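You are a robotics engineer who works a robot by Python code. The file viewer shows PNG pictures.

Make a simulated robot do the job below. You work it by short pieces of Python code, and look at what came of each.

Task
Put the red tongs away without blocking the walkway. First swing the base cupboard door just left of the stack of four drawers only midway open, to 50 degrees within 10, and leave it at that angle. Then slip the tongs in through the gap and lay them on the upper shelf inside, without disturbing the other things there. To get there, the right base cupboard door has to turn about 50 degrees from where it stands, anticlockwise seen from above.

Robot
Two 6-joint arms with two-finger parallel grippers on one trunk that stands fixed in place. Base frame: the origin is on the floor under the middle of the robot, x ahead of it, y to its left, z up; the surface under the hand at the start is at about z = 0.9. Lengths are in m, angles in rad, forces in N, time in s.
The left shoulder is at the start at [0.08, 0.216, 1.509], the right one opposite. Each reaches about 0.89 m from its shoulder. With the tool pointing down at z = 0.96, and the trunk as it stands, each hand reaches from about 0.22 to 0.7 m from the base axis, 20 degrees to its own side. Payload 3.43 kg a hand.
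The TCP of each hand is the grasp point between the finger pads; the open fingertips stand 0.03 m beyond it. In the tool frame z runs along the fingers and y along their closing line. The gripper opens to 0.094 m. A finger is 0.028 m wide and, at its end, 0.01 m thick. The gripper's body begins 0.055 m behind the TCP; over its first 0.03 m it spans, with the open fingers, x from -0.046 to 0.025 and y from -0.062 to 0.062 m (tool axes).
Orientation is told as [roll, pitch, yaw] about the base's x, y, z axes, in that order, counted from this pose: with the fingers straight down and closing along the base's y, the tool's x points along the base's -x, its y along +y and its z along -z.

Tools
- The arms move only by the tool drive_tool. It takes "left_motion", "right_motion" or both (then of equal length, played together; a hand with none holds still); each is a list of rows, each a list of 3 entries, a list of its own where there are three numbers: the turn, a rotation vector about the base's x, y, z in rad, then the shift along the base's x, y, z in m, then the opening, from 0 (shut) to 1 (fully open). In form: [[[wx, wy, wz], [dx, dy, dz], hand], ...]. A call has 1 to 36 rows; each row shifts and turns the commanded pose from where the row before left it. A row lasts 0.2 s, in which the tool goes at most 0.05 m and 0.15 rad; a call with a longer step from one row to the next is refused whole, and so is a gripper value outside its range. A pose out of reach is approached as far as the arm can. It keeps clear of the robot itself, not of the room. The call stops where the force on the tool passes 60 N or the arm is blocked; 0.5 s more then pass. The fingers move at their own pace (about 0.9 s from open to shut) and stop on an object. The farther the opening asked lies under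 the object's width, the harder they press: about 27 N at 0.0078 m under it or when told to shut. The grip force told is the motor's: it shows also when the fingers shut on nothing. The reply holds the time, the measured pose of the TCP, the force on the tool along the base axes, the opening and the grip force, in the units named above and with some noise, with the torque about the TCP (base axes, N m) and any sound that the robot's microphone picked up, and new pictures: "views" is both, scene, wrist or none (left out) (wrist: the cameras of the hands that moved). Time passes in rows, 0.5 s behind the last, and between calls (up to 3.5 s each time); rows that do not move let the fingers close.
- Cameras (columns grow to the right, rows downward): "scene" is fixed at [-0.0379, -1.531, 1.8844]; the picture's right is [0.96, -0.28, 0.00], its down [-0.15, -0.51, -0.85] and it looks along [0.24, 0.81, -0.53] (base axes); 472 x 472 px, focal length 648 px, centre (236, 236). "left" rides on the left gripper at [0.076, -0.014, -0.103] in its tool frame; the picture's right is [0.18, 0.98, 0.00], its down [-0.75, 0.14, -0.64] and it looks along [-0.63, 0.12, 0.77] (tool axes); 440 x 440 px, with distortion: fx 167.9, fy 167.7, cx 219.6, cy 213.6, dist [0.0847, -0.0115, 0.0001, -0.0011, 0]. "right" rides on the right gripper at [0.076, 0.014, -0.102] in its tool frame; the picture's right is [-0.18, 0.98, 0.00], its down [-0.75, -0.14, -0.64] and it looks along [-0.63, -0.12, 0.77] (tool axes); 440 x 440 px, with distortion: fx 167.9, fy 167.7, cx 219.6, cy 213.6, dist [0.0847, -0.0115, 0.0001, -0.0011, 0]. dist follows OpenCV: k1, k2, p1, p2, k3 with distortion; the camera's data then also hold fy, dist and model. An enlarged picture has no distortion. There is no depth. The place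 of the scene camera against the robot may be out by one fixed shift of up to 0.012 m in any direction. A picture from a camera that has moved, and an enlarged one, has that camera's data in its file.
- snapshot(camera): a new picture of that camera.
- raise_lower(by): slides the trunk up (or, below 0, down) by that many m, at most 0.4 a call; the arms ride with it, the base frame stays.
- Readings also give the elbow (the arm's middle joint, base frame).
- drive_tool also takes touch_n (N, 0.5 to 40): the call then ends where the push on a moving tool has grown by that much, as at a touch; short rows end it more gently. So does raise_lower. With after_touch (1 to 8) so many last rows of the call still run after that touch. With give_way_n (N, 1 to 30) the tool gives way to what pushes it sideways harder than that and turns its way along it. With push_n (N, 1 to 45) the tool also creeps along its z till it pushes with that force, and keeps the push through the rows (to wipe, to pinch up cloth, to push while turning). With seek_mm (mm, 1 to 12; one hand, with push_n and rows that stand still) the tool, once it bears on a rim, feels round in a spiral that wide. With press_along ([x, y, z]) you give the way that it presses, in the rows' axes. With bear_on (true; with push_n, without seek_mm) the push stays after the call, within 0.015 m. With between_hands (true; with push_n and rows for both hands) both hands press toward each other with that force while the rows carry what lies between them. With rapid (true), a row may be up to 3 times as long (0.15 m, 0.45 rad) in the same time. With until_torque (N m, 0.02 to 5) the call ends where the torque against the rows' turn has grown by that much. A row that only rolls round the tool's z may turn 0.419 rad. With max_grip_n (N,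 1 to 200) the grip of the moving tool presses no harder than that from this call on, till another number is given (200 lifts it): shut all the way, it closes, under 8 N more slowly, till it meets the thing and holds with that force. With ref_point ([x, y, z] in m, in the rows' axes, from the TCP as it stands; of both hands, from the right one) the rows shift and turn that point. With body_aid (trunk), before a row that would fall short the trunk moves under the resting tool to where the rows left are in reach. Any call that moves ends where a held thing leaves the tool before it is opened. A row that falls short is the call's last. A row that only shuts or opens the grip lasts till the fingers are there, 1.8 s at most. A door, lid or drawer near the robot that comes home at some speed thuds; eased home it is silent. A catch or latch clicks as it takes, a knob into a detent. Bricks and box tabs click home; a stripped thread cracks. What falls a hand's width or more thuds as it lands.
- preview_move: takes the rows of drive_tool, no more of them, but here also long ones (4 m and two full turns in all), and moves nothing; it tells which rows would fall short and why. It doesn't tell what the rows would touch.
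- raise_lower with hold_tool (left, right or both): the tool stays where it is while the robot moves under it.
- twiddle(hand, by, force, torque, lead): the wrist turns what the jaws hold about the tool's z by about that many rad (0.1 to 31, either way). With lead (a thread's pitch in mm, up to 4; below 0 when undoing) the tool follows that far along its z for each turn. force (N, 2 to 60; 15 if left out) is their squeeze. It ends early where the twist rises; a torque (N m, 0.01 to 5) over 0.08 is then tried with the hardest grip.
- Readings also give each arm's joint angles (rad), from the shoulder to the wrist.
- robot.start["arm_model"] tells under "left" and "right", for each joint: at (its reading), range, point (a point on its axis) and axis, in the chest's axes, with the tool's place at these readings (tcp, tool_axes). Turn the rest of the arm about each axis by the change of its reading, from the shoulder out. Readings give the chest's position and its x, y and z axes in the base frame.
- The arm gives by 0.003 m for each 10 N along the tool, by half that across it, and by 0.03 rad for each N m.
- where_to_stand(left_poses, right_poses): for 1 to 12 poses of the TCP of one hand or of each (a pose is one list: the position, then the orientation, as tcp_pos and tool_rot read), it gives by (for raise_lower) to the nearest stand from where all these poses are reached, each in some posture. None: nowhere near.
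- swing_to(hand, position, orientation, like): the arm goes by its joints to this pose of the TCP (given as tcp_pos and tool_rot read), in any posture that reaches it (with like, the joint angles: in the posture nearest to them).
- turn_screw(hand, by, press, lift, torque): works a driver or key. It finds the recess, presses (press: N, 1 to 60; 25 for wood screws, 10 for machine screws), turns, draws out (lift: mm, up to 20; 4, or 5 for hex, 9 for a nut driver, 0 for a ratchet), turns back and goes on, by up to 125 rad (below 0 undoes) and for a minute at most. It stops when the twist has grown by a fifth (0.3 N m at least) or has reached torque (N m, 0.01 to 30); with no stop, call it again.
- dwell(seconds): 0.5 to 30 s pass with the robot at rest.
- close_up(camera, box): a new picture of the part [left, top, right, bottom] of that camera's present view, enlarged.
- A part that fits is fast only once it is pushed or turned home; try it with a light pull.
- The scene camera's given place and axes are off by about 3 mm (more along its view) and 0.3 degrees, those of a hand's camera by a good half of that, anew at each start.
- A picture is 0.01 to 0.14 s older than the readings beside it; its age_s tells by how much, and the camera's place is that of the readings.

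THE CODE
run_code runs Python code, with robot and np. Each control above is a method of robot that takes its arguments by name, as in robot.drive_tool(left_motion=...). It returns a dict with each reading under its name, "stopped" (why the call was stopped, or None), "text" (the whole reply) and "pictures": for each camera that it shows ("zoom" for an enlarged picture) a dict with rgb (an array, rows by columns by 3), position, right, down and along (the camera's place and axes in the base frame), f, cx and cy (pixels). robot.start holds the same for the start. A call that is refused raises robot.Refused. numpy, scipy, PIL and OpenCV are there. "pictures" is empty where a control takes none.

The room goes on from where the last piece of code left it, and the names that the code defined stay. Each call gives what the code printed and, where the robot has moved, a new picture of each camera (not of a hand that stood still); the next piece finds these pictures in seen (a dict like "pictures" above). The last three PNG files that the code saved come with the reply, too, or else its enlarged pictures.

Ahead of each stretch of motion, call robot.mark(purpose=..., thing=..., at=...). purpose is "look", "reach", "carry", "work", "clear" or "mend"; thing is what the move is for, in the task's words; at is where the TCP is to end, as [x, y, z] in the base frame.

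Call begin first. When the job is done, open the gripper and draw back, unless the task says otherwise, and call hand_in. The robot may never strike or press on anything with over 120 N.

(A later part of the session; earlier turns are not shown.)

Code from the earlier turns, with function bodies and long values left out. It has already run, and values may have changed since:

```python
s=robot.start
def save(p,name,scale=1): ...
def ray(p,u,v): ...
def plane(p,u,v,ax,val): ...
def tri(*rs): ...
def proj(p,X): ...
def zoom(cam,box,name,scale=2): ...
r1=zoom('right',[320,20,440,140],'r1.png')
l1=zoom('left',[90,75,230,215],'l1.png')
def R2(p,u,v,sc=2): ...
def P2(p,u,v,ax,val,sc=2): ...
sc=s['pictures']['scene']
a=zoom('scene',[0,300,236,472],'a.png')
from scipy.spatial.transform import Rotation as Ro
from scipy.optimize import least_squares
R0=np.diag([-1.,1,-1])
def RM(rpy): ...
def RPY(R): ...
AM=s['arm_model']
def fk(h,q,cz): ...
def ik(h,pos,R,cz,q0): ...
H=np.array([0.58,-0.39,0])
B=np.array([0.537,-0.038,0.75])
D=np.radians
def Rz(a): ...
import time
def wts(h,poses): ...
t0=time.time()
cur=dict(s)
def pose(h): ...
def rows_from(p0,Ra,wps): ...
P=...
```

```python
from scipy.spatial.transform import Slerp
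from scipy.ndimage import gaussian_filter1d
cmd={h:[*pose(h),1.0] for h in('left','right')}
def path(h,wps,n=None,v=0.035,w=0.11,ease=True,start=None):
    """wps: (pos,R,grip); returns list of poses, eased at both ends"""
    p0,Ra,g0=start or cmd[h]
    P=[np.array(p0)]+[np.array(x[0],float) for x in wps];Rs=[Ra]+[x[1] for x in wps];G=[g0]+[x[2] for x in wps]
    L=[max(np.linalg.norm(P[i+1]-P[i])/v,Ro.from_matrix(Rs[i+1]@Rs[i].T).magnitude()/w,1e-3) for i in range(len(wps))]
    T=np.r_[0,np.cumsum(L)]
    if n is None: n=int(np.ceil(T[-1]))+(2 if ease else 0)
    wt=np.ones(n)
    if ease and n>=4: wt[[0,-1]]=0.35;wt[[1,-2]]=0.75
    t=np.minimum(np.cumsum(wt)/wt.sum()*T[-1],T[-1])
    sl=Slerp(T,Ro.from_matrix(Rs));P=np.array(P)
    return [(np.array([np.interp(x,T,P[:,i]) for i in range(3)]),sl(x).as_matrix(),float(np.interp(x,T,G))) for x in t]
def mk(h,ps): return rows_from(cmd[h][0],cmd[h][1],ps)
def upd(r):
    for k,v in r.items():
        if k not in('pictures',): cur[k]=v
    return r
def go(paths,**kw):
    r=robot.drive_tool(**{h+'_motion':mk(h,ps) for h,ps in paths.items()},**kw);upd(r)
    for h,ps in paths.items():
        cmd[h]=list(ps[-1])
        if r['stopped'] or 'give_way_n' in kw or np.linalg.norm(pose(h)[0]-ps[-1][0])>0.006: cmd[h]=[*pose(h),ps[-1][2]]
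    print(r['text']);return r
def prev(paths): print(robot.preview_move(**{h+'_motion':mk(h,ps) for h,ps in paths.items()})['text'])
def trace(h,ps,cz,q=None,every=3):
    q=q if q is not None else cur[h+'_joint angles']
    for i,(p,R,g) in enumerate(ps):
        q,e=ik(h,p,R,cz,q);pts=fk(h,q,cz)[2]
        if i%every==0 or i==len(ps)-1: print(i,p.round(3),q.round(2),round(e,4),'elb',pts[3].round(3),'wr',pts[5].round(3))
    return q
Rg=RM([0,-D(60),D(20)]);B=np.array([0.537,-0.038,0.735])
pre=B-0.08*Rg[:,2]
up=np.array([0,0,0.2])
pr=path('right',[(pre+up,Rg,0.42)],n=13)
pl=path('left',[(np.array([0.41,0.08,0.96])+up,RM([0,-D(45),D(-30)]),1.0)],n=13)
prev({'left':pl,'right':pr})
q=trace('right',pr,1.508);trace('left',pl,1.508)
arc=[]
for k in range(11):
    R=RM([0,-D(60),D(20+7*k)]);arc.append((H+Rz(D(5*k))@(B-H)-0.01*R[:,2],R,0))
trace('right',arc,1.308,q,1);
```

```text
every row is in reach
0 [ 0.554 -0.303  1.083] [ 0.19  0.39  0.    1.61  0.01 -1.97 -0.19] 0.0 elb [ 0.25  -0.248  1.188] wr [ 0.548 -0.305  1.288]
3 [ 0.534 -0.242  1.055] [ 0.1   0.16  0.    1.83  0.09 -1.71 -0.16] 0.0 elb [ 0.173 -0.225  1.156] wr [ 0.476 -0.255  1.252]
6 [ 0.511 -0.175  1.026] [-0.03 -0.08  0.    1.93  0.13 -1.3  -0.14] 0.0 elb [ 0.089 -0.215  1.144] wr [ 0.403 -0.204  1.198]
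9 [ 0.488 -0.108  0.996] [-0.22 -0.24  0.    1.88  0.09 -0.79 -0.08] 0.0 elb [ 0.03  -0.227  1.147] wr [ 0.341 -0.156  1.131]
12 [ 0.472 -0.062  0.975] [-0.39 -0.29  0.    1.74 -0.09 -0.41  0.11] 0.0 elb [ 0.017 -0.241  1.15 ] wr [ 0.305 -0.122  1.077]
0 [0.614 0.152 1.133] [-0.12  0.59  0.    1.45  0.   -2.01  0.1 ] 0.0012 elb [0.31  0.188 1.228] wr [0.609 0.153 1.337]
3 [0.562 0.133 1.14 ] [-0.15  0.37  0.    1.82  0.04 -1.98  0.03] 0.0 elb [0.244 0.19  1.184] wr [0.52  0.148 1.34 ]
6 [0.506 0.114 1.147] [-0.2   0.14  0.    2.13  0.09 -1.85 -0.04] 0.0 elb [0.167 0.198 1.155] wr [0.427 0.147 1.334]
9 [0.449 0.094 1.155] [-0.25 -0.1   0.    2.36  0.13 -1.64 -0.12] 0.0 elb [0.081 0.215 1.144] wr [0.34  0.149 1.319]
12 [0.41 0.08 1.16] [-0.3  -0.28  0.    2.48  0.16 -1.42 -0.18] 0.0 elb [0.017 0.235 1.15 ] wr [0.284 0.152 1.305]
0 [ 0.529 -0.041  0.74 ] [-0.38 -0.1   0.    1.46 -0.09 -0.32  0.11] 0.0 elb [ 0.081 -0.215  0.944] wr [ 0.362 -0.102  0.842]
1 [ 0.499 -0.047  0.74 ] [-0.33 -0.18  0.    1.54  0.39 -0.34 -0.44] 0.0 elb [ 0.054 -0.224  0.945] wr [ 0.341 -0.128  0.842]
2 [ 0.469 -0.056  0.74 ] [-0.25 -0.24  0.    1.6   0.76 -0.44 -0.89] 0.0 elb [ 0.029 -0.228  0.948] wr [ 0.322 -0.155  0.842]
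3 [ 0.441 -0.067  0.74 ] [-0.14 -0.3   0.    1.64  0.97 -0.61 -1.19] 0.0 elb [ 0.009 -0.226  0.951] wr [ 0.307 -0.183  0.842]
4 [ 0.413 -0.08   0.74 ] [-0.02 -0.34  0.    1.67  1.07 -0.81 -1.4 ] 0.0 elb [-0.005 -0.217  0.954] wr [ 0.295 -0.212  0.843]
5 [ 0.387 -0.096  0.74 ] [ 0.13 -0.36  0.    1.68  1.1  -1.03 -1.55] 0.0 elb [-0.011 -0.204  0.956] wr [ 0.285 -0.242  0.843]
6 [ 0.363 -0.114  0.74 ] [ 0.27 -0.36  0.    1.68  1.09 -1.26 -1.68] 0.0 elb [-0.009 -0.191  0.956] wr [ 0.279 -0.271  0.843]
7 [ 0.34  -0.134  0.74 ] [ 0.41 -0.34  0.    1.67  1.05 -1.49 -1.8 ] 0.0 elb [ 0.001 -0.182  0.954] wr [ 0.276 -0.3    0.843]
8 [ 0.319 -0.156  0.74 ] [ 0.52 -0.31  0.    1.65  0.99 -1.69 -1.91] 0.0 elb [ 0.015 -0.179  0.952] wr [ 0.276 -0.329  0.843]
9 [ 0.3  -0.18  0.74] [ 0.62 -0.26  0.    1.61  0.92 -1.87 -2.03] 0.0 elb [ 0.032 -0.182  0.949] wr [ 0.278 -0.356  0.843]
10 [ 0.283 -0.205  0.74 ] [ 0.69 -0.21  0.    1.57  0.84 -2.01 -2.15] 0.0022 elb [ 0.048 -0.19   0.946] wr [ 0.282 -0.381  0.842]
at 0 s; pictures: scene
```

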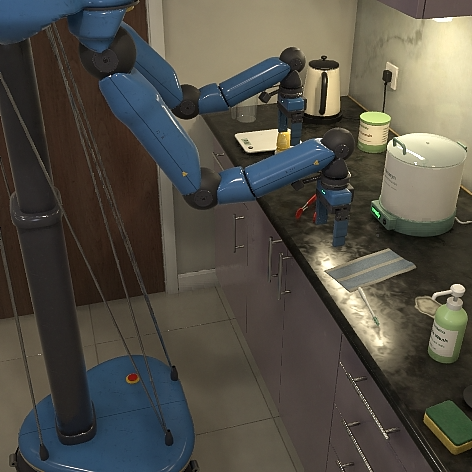

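```python
def arcposes(y0,y1,tilt,n=10,amax=51,B=B,H=H):
    out=[]
    for k in range(n+1):
        a=amax*k/n;R=RM([0,-D(tilt),D(a+y0+(y1-y0)*k/n)]);out.append((H+Rz(D(a))@(B-H)-0.01*R[:,2],R,0))
    return out
for dl in (0.12,0.16,0.2):
    for y1 in (20,25,30,35,40):
        up=np.array([0,0,dl]);ar=arcposes(20,y1,60)
        ps=[(pre,Rg,0)]+ar+[(ar[-1][0]-0.06*ar[-1][1][:,2],ar[-1][1],0)]
        ps=[(p+up,R,g) for p,R,g in ps]
        q=cur['right_joint angles']
        for p,R,g in ps[:-1]: q,e=ik('right',p,R,1.508,q)
        print(dl,y1,q.round(2),fk('right',q,1.508)[2][3].round(3));prev({'right':ps})
```

```text
0.12 20 [ 0.86 -0.23  0.    1.3  -2.29  1.72  0.87] [ 0.049 -0.18   1.147]
right hand would fall short: row 3, 4, 5, 6, 7, 8, 9, 10, 11, 12, 13 (row 3: the arm can't take that pose from this posture; short by 0.026 m and 0.07 rad; another posture of the arm reaches the last pose; with body_aid the robot looks for a place from which the rows are in reach)
0.12 25 [ 0.82 -0.2   0.    1.27 -2.31  1.75  0.85] [ 0.056 -0.19   1.146]
right hand would fall short: row 3, 4, 5, 6, 7, 8, 9, 10, 11, 12 (row 3: the arm can't take that pose from this posture; short by 0.028 m and 0.087 rad; another posture of the arm reaches the last pose; with body_aid the robot looks for a place from which the rows are in reach)
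0.12 30 [ 0.78 -0.16  0.    1.24 -2.34  1.78  0.82] [ 0.064 -0.2    1.145]
right hand would fall short: row 3, 4, 5, 6, 7, 8, 9, 10, 11, 12 (row 3: the arm can't take that pose from this posture; short by 0.028 m and 0.087 rad; another posture of the arm reaches the last pose; with body_aid the robot looks for a place from which the rows are in reach)
0.12 35 [ 0.74 -0.13  0.    1.21 -2.37  1.82  0.79] [ 0.073 -0.209  1.144]
right hand would fall short: row 3, 4, 5, 6, 7, 8, 9, 10, 11 (row 3: the arm can't take that pose from this posture; short by 0.027 m and 0.105 rad; another posture of the arm reaches the last pose; with body_aid the robot looks for a place from which the rows are in reach)
0.12 40 [ 0.7  -0.09  0.    1.18 -2.4   1.84  0.76] [ 0.082 -0.218  1.144]
right hand would fall short: row 3, 4, 5, 6, 7, 8, 9, 10, 11, 12, 13 (row 3: the arm can't take that pose from this posture; short by 0.029 m and 0.122 rad; another posture of the arm reaches the last pose; with body_aid the robot looks for a place from which the rows are in reach)
0.16 20 [ 0.86 -0.29  0.    1.5   0.87 -1.8  -2.17] [ 0.034 -0.163  1.151]
right hand would fall short: row 9, 10, 11, 12, 13 (row 9: the arm would meet the robot's body; short by 0.005 m and 0.017 rad; the last pose is in reach with the trunk moved by -0.6 m; with body_aid the robot looks for a place from which the rows are in reach)
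0.16 25 [ 0.82 -0.26  0.    1.47  0.85 -1.84 -2.19] [ 0.041 -0.174  1.148]
right hand would fall short: row 10, 11, 12, 13 (row 10: the arm would meet the robot's body; short by 0.032 m and 0.105 rad; the last pose is in reach with the trunk moved by -0.55 m; with body_aid the robot looks for a place from which the rows are in reach)
0.16 30 [ 0.78 -0.22  0.    1.44  0.83 -1.88 -2.22] [ 0.048 -0.184  1.147]
right hand would fall short: row 10, 11, 12, 13 (row 10: the arm would meet the robot's body; short by 0.023 m and 0.087 rad; the last pose is in reach with the trunk moved by -0.6 m; with body_aid the robot looks for a place from which the rows are in reach)
0.16 35 [ 0.74 -0.19  0.    1.41  0.8  -1.92 -2.25] [ 0.056 -0.194  1.145]
right hand would fall short: row 13 (row 13: joint 5 at its end (1 is at the shoulder); short by 0.028 m and 0.0 rad; the last pose is in reach with the trunk moved by -0.6 m; with body_aid the robot looks for a place from which the rows are in reach)
0.16 40 [ 0.7  -0.16  0.    1.38  0.77 -1.95 -2.28] [ 0.064 -0.203  1.144]
right hand would fall short: row 13 (row 13: joint 5 at its end (1 is at the shoulder); short by 0.039 m and 0.0 rad; the last pose is in reach with the trunk moved by -0.6 m; with body_aid the robot looks for a place from which the rows are in reach)
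0.2 20 [ 0.86 -0.34  0.    1.67  0.9  -1.88 -2.07] [ 0.024 -0.15   1.154]
right hand would fall short: row 9, 10, 11, 12, 13 (row 9: the arm would meet the robot's body; short by 0.012 m and 0.035 rad; the last pose is in reach with the trunk moved by -0.55 m; with body_aid the robot looks for a place from which the rows are in reach)
0.2 25 [ 0.82 -0.3   0.    1.64  0.88 -1.93 -2.09] [ 0.03  -0.162  1.151]
right hand would fall short: row 9, 10, 11, 12, 13 (row 9: the arm would meet the robot's body; short by 0.01 m and 0.035 rad; the last pose is in reach with the trunk moved by -0.55 m; with body_aid the robot looks for a place from which the rows are in reach)
0.2 30 [ 0.78 -0.27  0.    1.62  0.86 -1.97 -2.12] [ 0.037 -0.173  1.149]
right hand would fall short: row 9, 10, 11, 12, 13 (row 9: the arm would meet the robot's body; short by 0.006 m and 0.017 rad; the last pose is in reach with the trunk moved by -0.55 m; with body_aid the robot looks for a place from which the rows are in reach)
0.2 35 [ 0.74 -0.23  0.    1.59  0.84 -2.   -2.14] [ 0.044 -0.183  1.147]
right hand would fall short: row 10, 11, 12, 13 (row 10: the arm would meet the robot's body; short by 0.03 m and 0.105 rad; the last pose is in reach with the trunk moved by -0.55 m; with body_aid the robot looks for a place from which the rows are in reach)
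0.2 40 [ 0.69 -0.21  0.    1.57  0.82 -2.01 -2.17] [ 0.049 -0.19   1.146]
right hand would fall short: row 12, 13 (row 12: joint 5 at its end (1 is at the shoulder); short by 0.008 m and 0.035 rad; the last pose is in reach with the trunk moved by -0.55 m; with body_aid the robot looks for a place from which the rows are in reach)
at 0 s; pictures: scene
```

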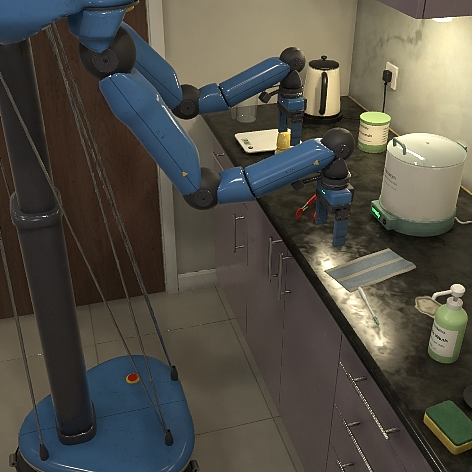

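```python
for tilt in (50,55):
  for dl in (0.13,0.16):
    for y1 in (34,40,46):
        up=np.array([0,0,dl]);ar=arcposes(22,y1,tilt,amax=53)
        Re=RM([0,-D(tilt-15),D(53+y1-8)])
        ps=[(ar[0][0]-0.07*ar[0][1][:,2],ar[0][1],0)]+ar+[(ar[-1][0]-0.06*ar[-1][1][:,2]-[0,0,0.03],Re,0)]
        ps=[(p+up,R,g) for p,R,g in ps]
        q=cur['right_joint angles'];qs=[]
        for p,R,g in ps[:-1]: q,e=ik('right',p,R,1.508,q);qs.append(q)
        print(tilt,dl,y1,qs[1].round(2),q.round(2),fk('right',q,1.508)[2][3].round(3));prev({'right':ps})
```

```text
50 0.13 34 [-0.36  0.01  0.    1.21  0.05 -0.35 -0.06] [ 0.72 -0.21  0.    1.44  0.67 -1.8  -2.28] [ 0.049 -0.189  1.146]
right hand would fall short: row 13 (row 13: the arm would meet the robot's body; short by 0.027 m and 0.157 rad; no clear posture reaches the last pose from here; it does with the tool turned by [-0.157, 0.192, 0.105] rad about the base axes; with body_aid the robot looks for a place from which the rows are in reach)
50 0.13 40 [-0.36  0.01  0.    1.21  0.05 -0.35 -0.06] [ 0.67 -0.18  0.    1.41  0.64 -1.84 -2.32] [ 0.058 -0.198  1.145]
every row is in reach
50 0.13 46 [-0.36  0.01  0.    1.21  0.05 -0.35 -0.06] [ 0.63 -0.15  0.    1.38  0.6  -1.87 -2.37] [ 0.067 -0.206  1.144]
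every row is in reach
50 0.16 34 [-0.36 -0.03  0.    1.36  0.04 -0.46 -0.05] [ 0.72 -0.25  0.    1.57  0.68 -1.87 -2.22] [ 0.04  -0.181  1.148]
right hand would fall short: row 10, 11, 12, 13 (row 10: the arm would meet the robot's body; short by 0.007 m and 0.017 rad; no clear posture reaches the last pose from here; it does with the tool turned by [-0.157, 0.192, 0.105] rad about the base axes; with body_aid the robot looks for a place from which the rows are in reach)
50 0.16 40 [-0.36 -0.03  0.    1.36  0.04 -0.46 -0.05] [ 0.67 -0.21  0.    1.54  0.65 -1.92 -2.26] [ 0.048 -0.19   1.146]
right hand would fall short: row 13 (row 13: the arm would meet the robot's body; short by 0.017 m and 0.105 rad; no clear posture reaches the last pose from here; it does with the tool turned by [-0.175, 0.175, 0.105] rad about the base axes; with body_aid the robot looks for a place from which the rows are in reach)
50 0.16 46 [-0.36 -0.03  0.    1.36  0.04 -0.46 -0.05] [ 0.63 -0.18  0.    1.51  0.62 -1.95 -2.31] [ 0.057 -0.199  1.145]
every row is in reach
55 0.13 34 [-0.36 -0.    0.    1.17  0.08 -0.21 -0.09] [ 0.75 -0.17  0.    1.35  0.71 -1.84 -2.32] [ 0.06  -0.198  1.145]
right hand would fall short: row 13 (row 13: the arm would meet the robot's body; short by 0.007 m and 0.035 rad; no clear posture reaches the last pose from here; it does with the tool turned by [-0.157, 0.175, 0.122] rad about the base axes; with body_aid the robot looks for a place from which the rows are in reach)
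55 0.13 40 [-0.36 -0.    0.    1.17  0.08 -0.21 -0.09] [ 0.71 -0.14  0.    1.31  0.67 -1.88 -2.36] [ 0.07  -0.207  1.144]
every row is in reach
55 0.13 46 [-0.36 -0.    0.    1.17  0.08 -0.21 -0.09] [ 0.66 -0.1   0.    1.28  0.64 -1.91 -2.41] [ 0.08  -0.216  1.144]
every row is in reach
55 0.16 34 [-0.36 -0.04  0.    1.33  0.06 -0.32 -0.06] [ 0.75 -0.21  0.    1.49  0.73 -1.92 -2.25] [ 0.05  -0.188  1.146]
right hand would fall short: row 10, 11, 12, 13 (row 10: the arm would meet the robot's body; short by 0.012 m and 0.035 rad; no clear posture reaches the last pose from here; it does with the tool turned by [-0.157, 0.175, 0.122] rad about the base axes; with body_aid the robot looks for a place from which the rows are in reach)
55 0.16 40 [-0.36 -0.04  0.    1.33  0.06 -0.32 -0.06] [ 0.71 -0.18  0.    1.46  0.7  -1.96 -2.29] [ 0.059 -0.198  1.145]
every row is in reach
55 0.16 46 [-0.36 -0.04  0.    1.33  0.06 -0.32 -0.06] [ 0.66 -0.14  0.    1.42  0.66 -1.99 -2.34] [ 0.068 -0.207  1.144]
every row is in reach
at 0 s; pictures: scene
```

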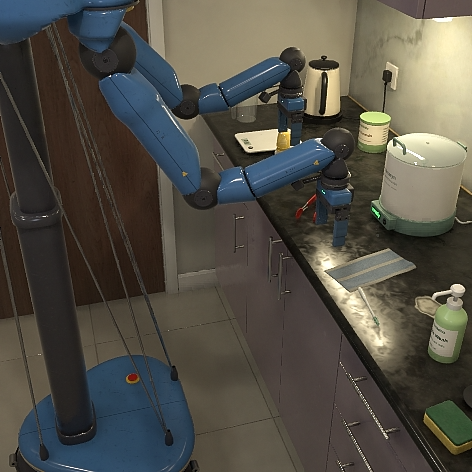

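```python
Rg=RM([0,-D(52),D(25)]);pre=B-0.09*Rg[:,2];up=np.array([0,0,0.13])
pr=path('right',[(pre+up,Rg,0.40)],n=12)
pl=path('left',[(np.array([0.42,0.09,0.965])+up,RM([0,-D(42),D(-28)]),1.0)],n=12)
prev({'left':pl,'right':pr})
robot.mark(purpose='reach',thing='handle of the right base cupboard door',at=[float(x) for x in B-0.01*Rg[:,2]])
r=go({'left':pl,'right':pr})
if not r['stopped']:
    r=upd(robot.raise_lower(by=-0.13));print(r['text'])
    for h in cmd: cmd[h][0]=cmd[h][0]-up
```

```text
every row is in reach
clock: 3.4
left_tcp_pos: [0.4198, 0.09, 1.0948]
left_tool_rot: [-0.001, -0.732, -0.488]
left_wrist_force: [-0.5, -0.3, 0.0]
left_wrist_torque: [0.01, -0.03, -0.02]
left_gripper_width: 0.0942
left_grasp_force: 0.1
left_joint angles: [-0.276, -0.321, 0.0, 2.307, 0.15, -1.269, -0.204]
left_elbow: [0.0013, 0.2381, 1.1532]
right_tcp_pos: [0.4697, -0.0679, 0.9194]
right_tool_rot: [0.003, -0.91, 0.434]
right_wrist_force: [-0.1, 0.2, 0.8]
right_wrist_torque: [0.0, 0.01, -0.01]
right_gripper_width: 0.0372
right_grasp_force: 0.0
right_joint angles: [-0.312, -0.23, 0.0, 1.595, 0.223, -0.466, -0.276]
right_elbow: [0.0364, -0.2269, 1.1472]
left joints allow a turn about the tool's z of: [2.793, -3.142]
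right joints allow a turn about the tool's z of: [3.316, -2.618]
trunk travel left (down, up): [-0.84, 0.0]
chest position: [-0.0008, 0.0008, 1.5083]
chest axes: [[1.0, 0.0, 0.0], [0.0, 1.0, 0.0], [0.0, 0.0, 1.0]]
clock: 5.5
left_tcp_pos: [0.4187, 0.0903, 0.9655]
left_tool_rot: [-0.001, -0.732, -0.486]
left_wrist_force: [0.0, 0.1, 0.3]
left_wrist_torque: [0.02, 0.01, -0.01]
left_gripper_width: 0.0942
left_grasp_force: 0.0
left_joint angles: [-0.274, -0.319, 0.0, 2.307, 0.152, -1.269, -0.206]
left_elbow: [0.0041, 0.2369, 1.0265]
right_tcp_pos: [0.471, -0.0684, 0.792]
right_tool_rot: [0.003, -0.91, 0.434]
right_wrist_force: [-0.3, 0.5, -1.3]
right_wrist_torque: [-0.01, -0.02, -0.01]
right_gripper_width: 0.0372
right_grasp_force: 0.0
right_joint angles: [-0.311, -0.229, 0.0, 1.593, 0.229, -0.468, -0.281]
right_elbow: [0.0378, -0.2308, 1.0182]
trunk travel left (down, up): [-0.71, 0.13]
chest position: [0.0002, 0.0007, 1.3787]
chest axes: [[1.0, 0.0, 0.0], [0.0, 1.0, 0.0], [0.0, 0.0, 1.0]]
at 6 s; pictures: scene, right, left
```

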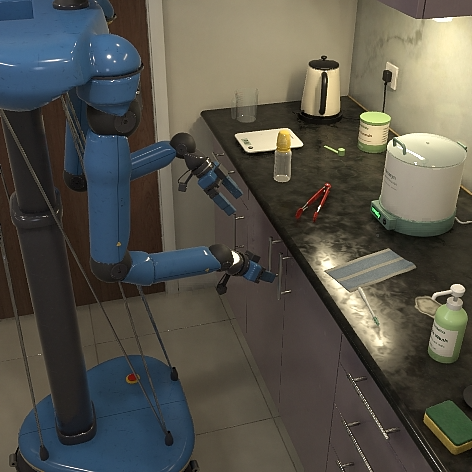

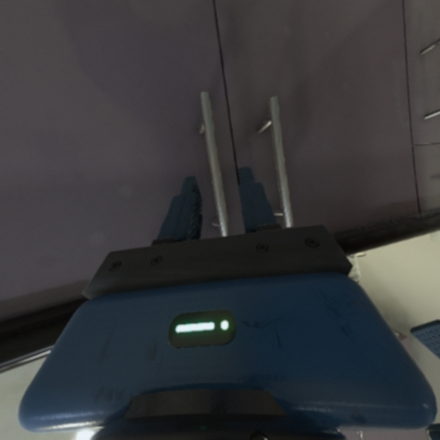

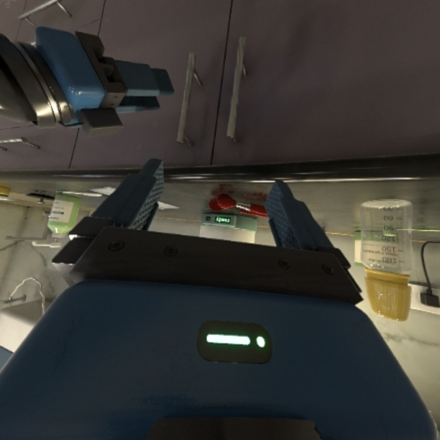

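```python
r3=zoom('right',[160,80,310,230],'r3.png')
l3=zoom('left',[130,25,280,175],'l3.png')
s3=zoom('scene',[265,160,355,250],'s3.png')
ar=arcposes(25,42,52,amax=52)
Re=RM([0,-D(42),D(52+42-2)])
prev({'right':ar+[(ar[-1][0]-0.06*ar[-1][1][:,2]-[0,0,0.03],Re,0)]})
```

```text
every row is in reach
at 6 s; pictures: scene, r3.png, l3.png, s3.png
```

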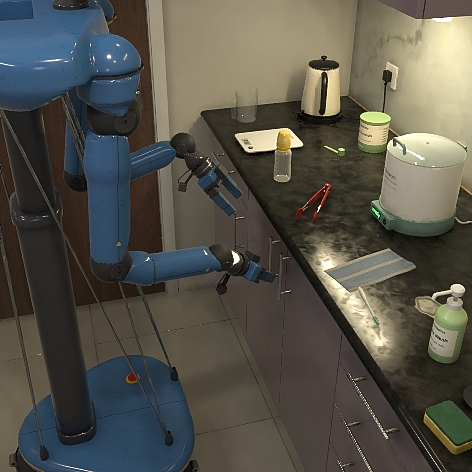

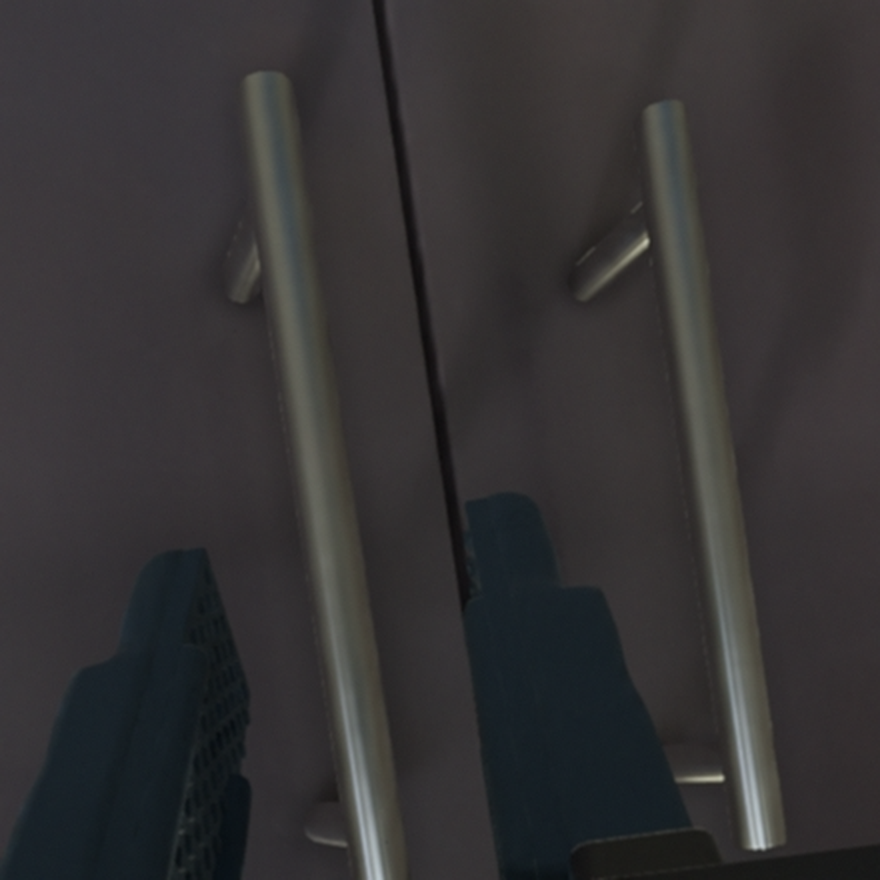

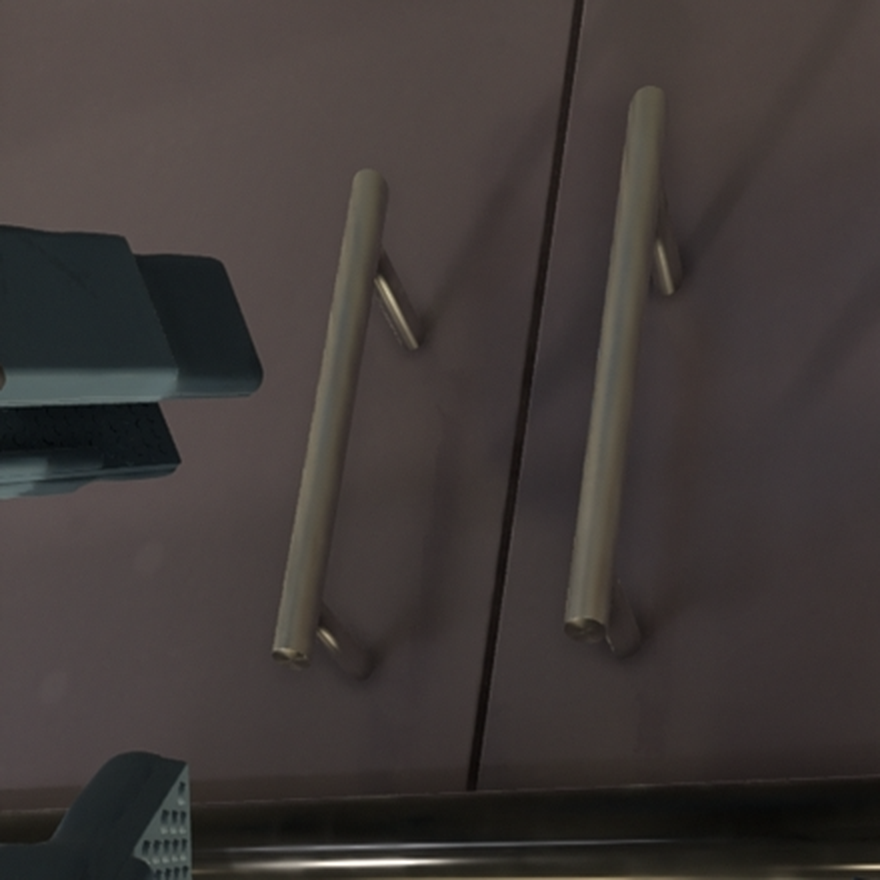

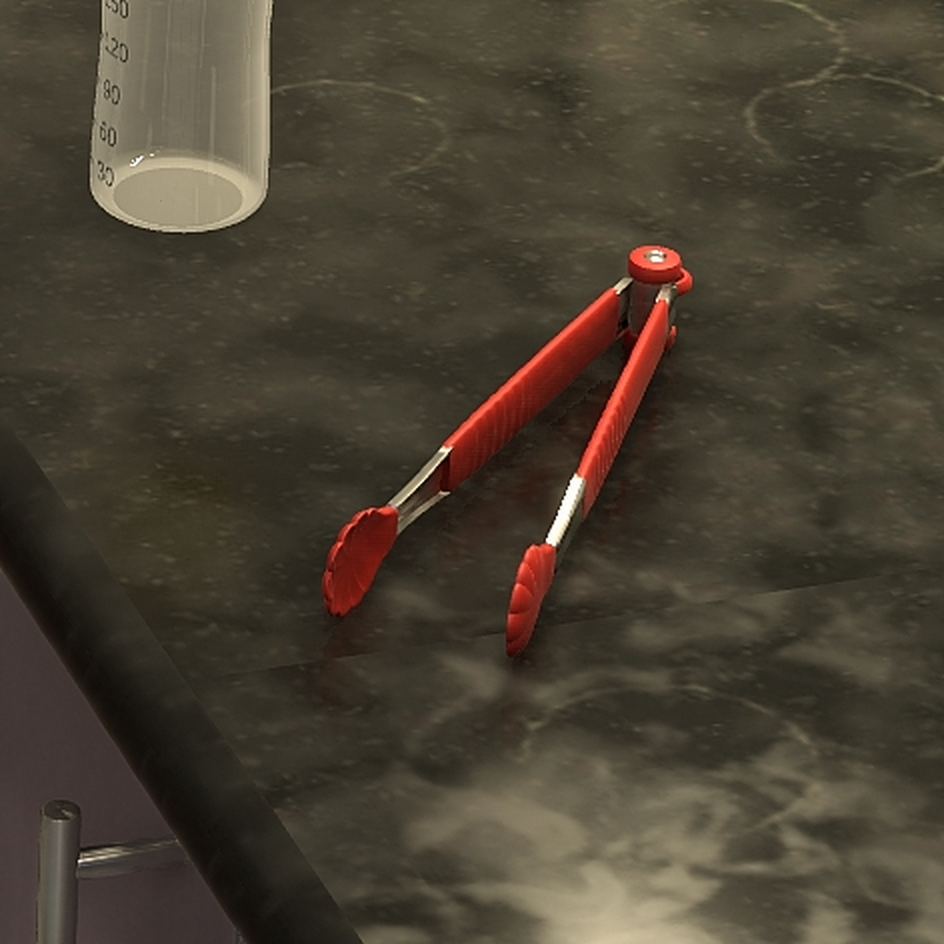

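```python
print('bar bot',tri(R2(r3,267,80),R2(l3,370,180)),tri(R2(r3,267,80),R2(l3,370,180),R2(r1,112,335)))
print('bar top',tri(R2(l3,291,657),R2(r1,499,355)))
print('Lbar bot',tri(R2(r3,663,106),R2(l3,650,98),R2(r1,440,262)))
print('Lbar top',tri(R2(r3,763,845),R2(l3,585,627)))
print('post base',tri(R2(r3,240,288),R2(l3,412,340)),tri(R2(r3,582,287),R2(l3,668,285)))
def vline(*rs):
    A=[];b=[]
    for o,d in rs:
        n=np.array([-d[1],d[0]]);n/=np.linalg.norm(n);A.append(n);b.append(n@o[:2])
    return np.linalg.lstsq(np.array(A),np.array(b),rcond=None)[0]
print('gap',vline(R2(r3,420,290),R2(l3,527,390)),'bar',vline(R2(r3,330,520),R2(l3,330,430)))
print('tong pivot top',tri(R2(s3,655,257),R2(l1,718,766)))
```

```text
bar bot (array([ 0.5296, -0.0444,  0.667 ]), [0.0014, 0.0014]) (array([ 0.5345, -0.0458,  0.6627]), [0.0031, 0.0029, 0.0026])
bar top (array([ 0.536 , -0.0468,  0.8283]), [0.0012, 0.0012])
Lbar bot (array([0.5349, 0.0463, 0.6619]), [0.0026, 0.0028, 0.0022])
Lbar top (array([0.5341, 0.0462, 0.8289]), [0.0005, 0.0005])
post base (array([ 0.5673, -0.0449,  0.688 ]), [0.0012, 0.0012]) (array([0.5704, 0.0458, 0.6858]), [0.0016, 0.0016])
gap [0.5721 0.0003] bar [ 0.5319 -0.0451]
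tong pivot top (array([0.7574, 0.1484, 0.9223]), [0.0033, 0.0033])
at 6 s; pictures: none, as the robot has not moved
```

```python
B=np.array([0.533,-0.0452,0.737]);H=np.array([0.576,-0.395,0])
G=B-0.011*Rg[:,2]
robot.mark(purpose='reach',thing='handle of the right base cupboard door',at=[float(x) for x in G])
ps=path('right',[(G-0.04*Rg[:,2],Rg,0.36),(G,Rg,0.30)],n=6)
ps+=[(G,Rg,0.0)]
r=go({'right':ps})
```

```text
clock: 7.7
left_tcp_pos: [0.4186, 0.0903, 0.965]
left_tool_rot: [-0.004, -0.73, -0.488]
left_wrist_force: [0.3, 0.2, 0.0]
left_wrist_torque: [-0.03, 0.0, 0.0]
left_gripper_width: 0.0942
left_grasp_force: 0.1
left_joint angles: [-0.272, -0.321, 0.0, 2.306, 0.152, -1.269, -0.206]
left_elbow: [0.0041, 0.2369, 1.0265]
right_tcp_pos: [0.5234, -0.0514, 0.7432]
right_tool_rot: [-0.002, -0.91, 0.438]
right_wrist_force: [0.5, -3.8, 0.3]
right_wrist_torque: [-0.02, -0.15, -0.08]
right_gripper_width: 0.0119
right_grasp_force: 27.3
right_joint angles: [-0.316, -0.024, 0.0, 1.236, 0.298, -0.319, -0.358]
right_elbow: [0.1086, -0.2083, 1.0142]
right joints allow a turn about the tool's z of: [3.316, -2.618]
trunk travel left (down, up): [-0.71, 0.13]
chest position: [0.0003, 0.0003, 1.3787]
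chest axes: [[1.0, -0.0002, 0.0], [0.0002, 1.0, 0.0002], [0.0, -0.0002, 1.0]]
at 8 s; pictures: scene, right
```

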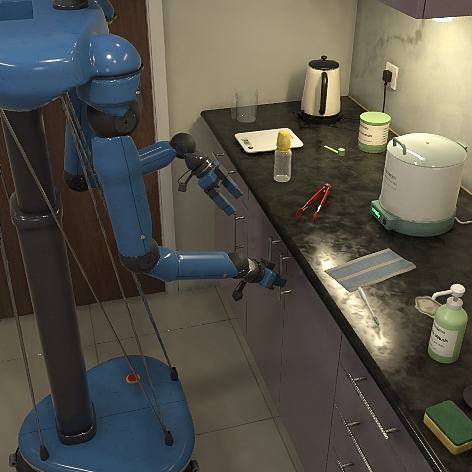

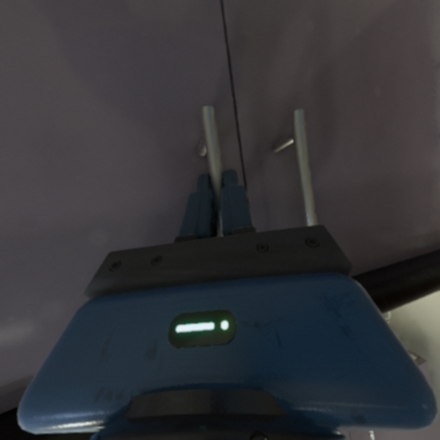

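```python
def doorpose(a,g=0.0):
    R=RM([0,-D(52),D(a+25+17*a/50)])
    return (H+Rz(D(a))@(B-H)-0.011*R[:,2],R,g)
robot.mark(purpose='work',thing='right base cupboard door',at=[float(x) for x in doorpose(50)[0]])
angs=[0.7,2,4,6.5,9.5,12.5,15.5,18.5,21,22]
r=go({'right':[doorpose(a) for a in angs]})
r4=zoom('right',[160,90,310,240],'r4.png')
```

```text
clock: 10.1
left_tcp_pos: [0.4197, 0.0895, 0.9657]
left_tool_rot: [0.0, -0.733, -0.491]
left_wrist_force: [0.1, 0.1, -0.3]
left_wrist_torque: [-0.02, -0.02, -0.01]
left_gripper_width: 0.0942
left_grasp_force: 0.0
left_joint angles: [-0.272, -0.321, 0.0, 2.306, 0.152, -1.269, -0.206]
left_elbow: [0.0041, 0.2369, 1.0265]
right_tcp_pos: [0.399, -0.0961, 0.7441]
right_tool_rot: [0.0, -0.911, 0.944]
right_wrist_force: [2.7, -5.1, 0.2]
right_wrist_torque: [0.37, -0.08, -0.11]
right_gripper_width: 0.0113
right_grasp_force: 27.4
right_joint angles: [0.051, -0.264, 0.0, 1.463, 1.012, -0.897, -1.541]
right_elbow: [0.0213, -0.2142, 1.0202]
right joints allow a turn about the tool's z of: [4.538, -1.396]
trunk travel left (down, up): [-0.71, 0.13]
chest position: [-0.0001, -0.0015, 1.3784]
chest axes: [[1.0, -0.0001, -0.0006], [0.0001, 1.0, 0.0008], [0.0006, -0.0008, 1.0]]
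at 10 s; pictures: scene, right, r4.png
```

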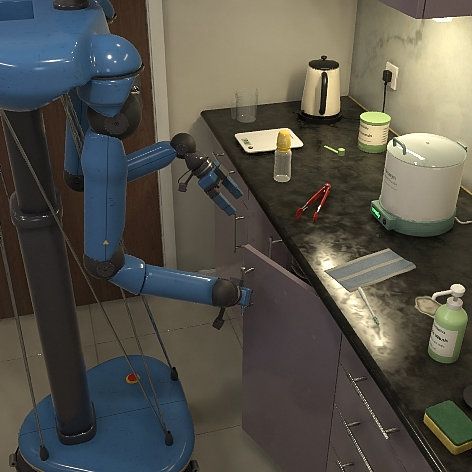

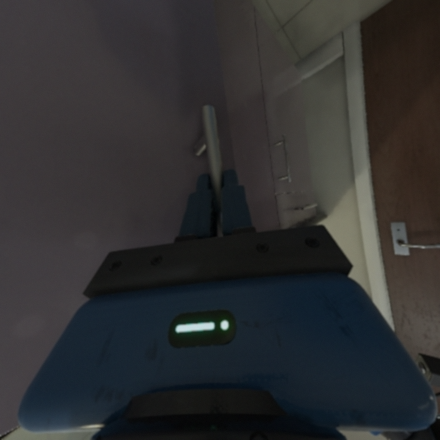

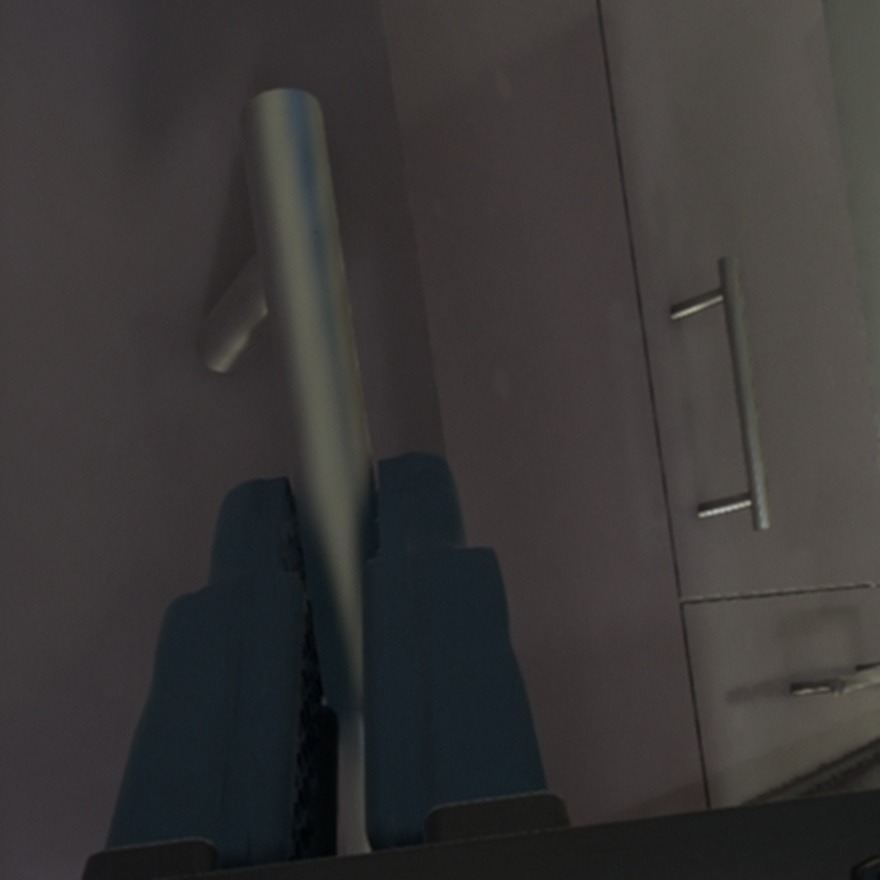

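```python
angs=[23,25.5,28.5,31.5,34.5,37.5,40.5,43.5,46,48,49.4,50]
ps=[doorpose(a) for a in angs]
prev({'right':ps})
r=go({'right':ps})
r4=zoom('right',[160,90,310,240],'r4.png')
s4=zoom('scene',[150,250,372,472],'s4.png')
l4=zoom('left',[60,0,300,240],'l4.png')
```

```text
every row is in reach
clock: 12.7
left_tcp_pos: [0.4198, 0.0898, 0.9655]
left_tool_rot: [0.0, -0.733, -0.491]
left_wrist_force: [-0.2, 0.4, 0.4]
left_wrist_torque: [-0.01, 0.0, 0.01]
left_gripper_width: 0.0942
left_grasp_force: 0.1
left_joint angles: [-0.274, -0.321, 0.0, 2.306, 0.152, -1.267, -0.206]
left_elbow: [0.0041, 0.2369, 1.0265]
right_tcp_pos: [0.2816, -0.2145, 0.7436]
right_tool_rot: [0.0, -0.911, 1.595]
right_wrist_force: [6.8, -3.3, -0.4]
right_wrist_torque: [0.17, 0.3, -0.12]
right_gripper_width: 0.0118
right_grasp_force: 26.8
right_joint angles: [0.663, -0.171, 0.0, 1.386, 0.684, -1.827, -2.295]
right_elbow: [0.0589, -0.2016, 1.0167]
right joints allow a turn about the tool's z of: [5.236, -0.698]
trunk travel left (down, up): [-0.71, 0.13]
chest position: [0.0002, -0.0012, 1.3784]
chest axes: [[1.0, 0.0, -0.0008], [0.0, 1.0, 0.0005], [0.0008, -0.0005, 1.0]]
at 13 s; pictures: scene, right, r4.png, s4.png, l4.png
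```

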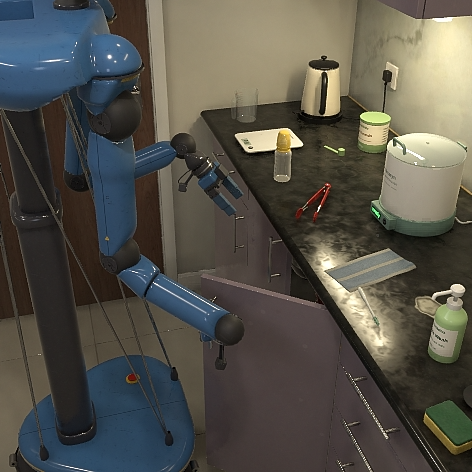

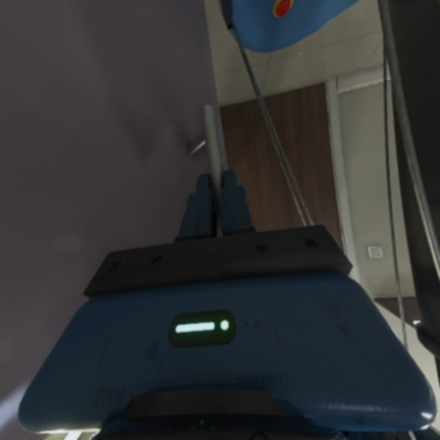

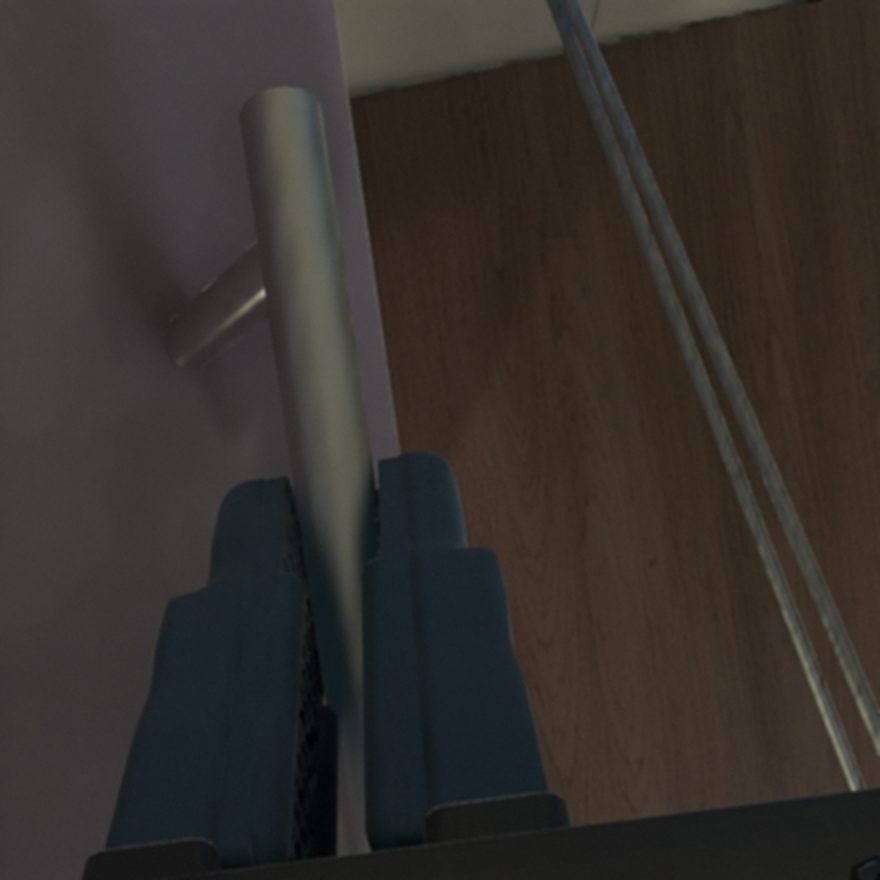

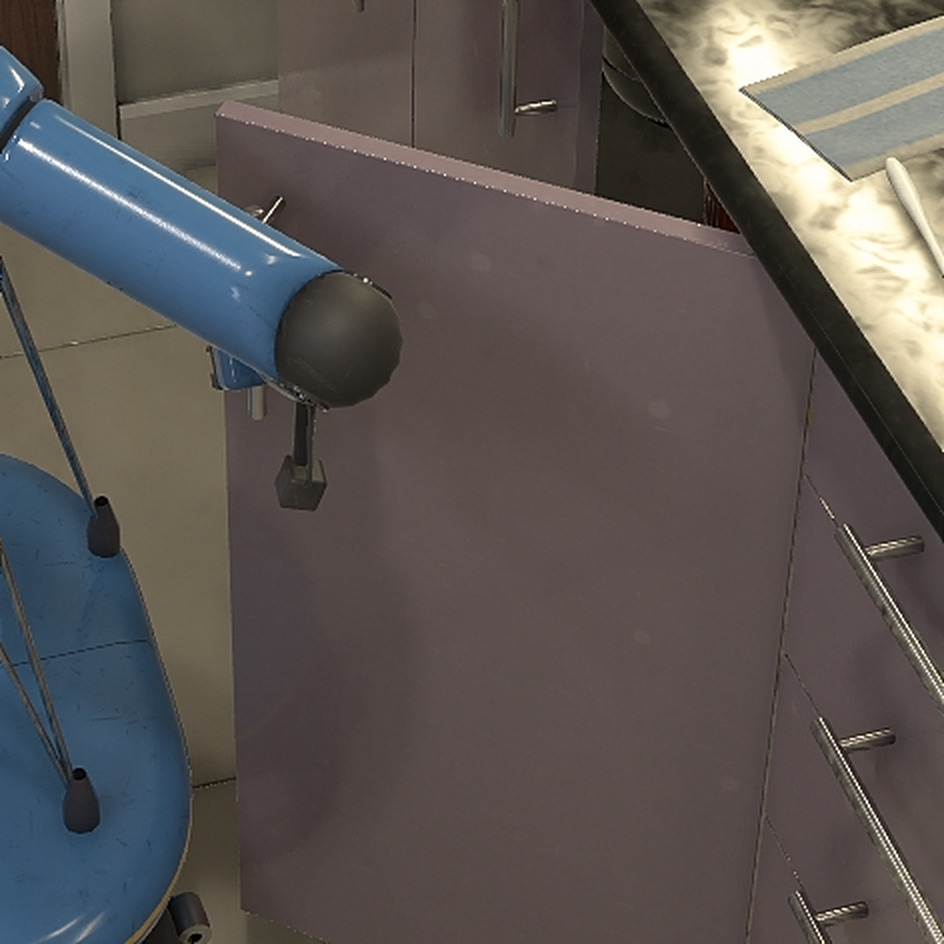

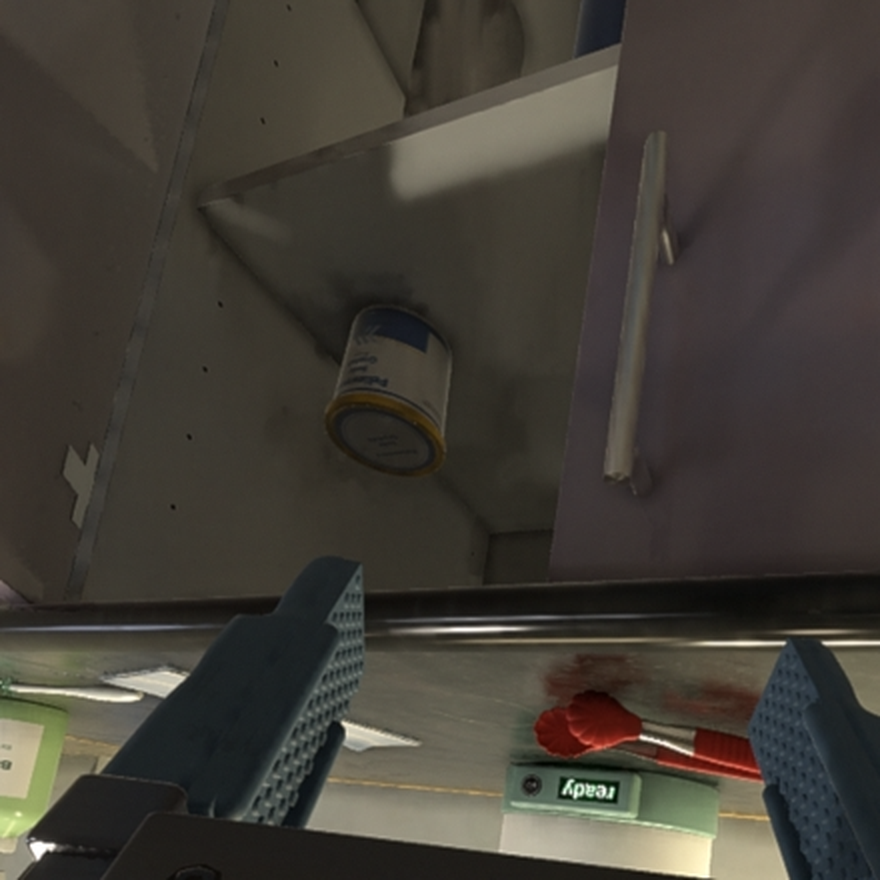

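```python
def doorang(p,a,b,z=0.845):
    A=P2(p,*a,2,z);Bq=P2(p,*b,2,z);d=A-Bq
    return A,Bq,np.degrees(np.arctan2(-d[0],d[1]))
print(doorang(s4,(217,114),(750,254)))
print('carcass front edge inner',P2(l4,183,210,0,0.59),P2(l4,83,595,0,0.59))
for n,u,v in [('shelf front top corner',199,207),('shelf front bottom',201,190),('back corner',490,534),('floor back corner',406,100)]:
    print(n,P2(l4,u,v,1,-0.382))
def bright(z,name,g=0.55,flip=False):
    a=np.asarray(z['rgb']).astype(float)/255
    save({'rgb':np.clip(a**g*1.25*255,0,255)},name,2)
l5=zoom('left',[100,0,240,160],'l5.png');bright(l5,'l5.png')
s5=zoom('scene',[272,245,336,309],'s5.png');bright(s5,'s5.png')
l6=zoom('left',[195,160,295,260],'l6.png')
```

```text
(array([ 0.2724, -0.1237,  0.845 ]), array([ 0.5449, -0.3518,  0.845 ]), np.float64(50.081138932202236))
carcass front edge inner [ 0.59   -0.3676  0.516 ] [ 0.59   -0.3717  0.8423]
shelf front top corner [ 0.6094 -0.382   0.4868]
shelf front bottom [ 0.6077 -0.382   0.4719]
back corner [ 1.1373 -0.382   0.4915]
floor back corner [ 0.8034 -0.382   0.1126]
at 13 s; pictures: l5.png, s5.png, l6.png
```

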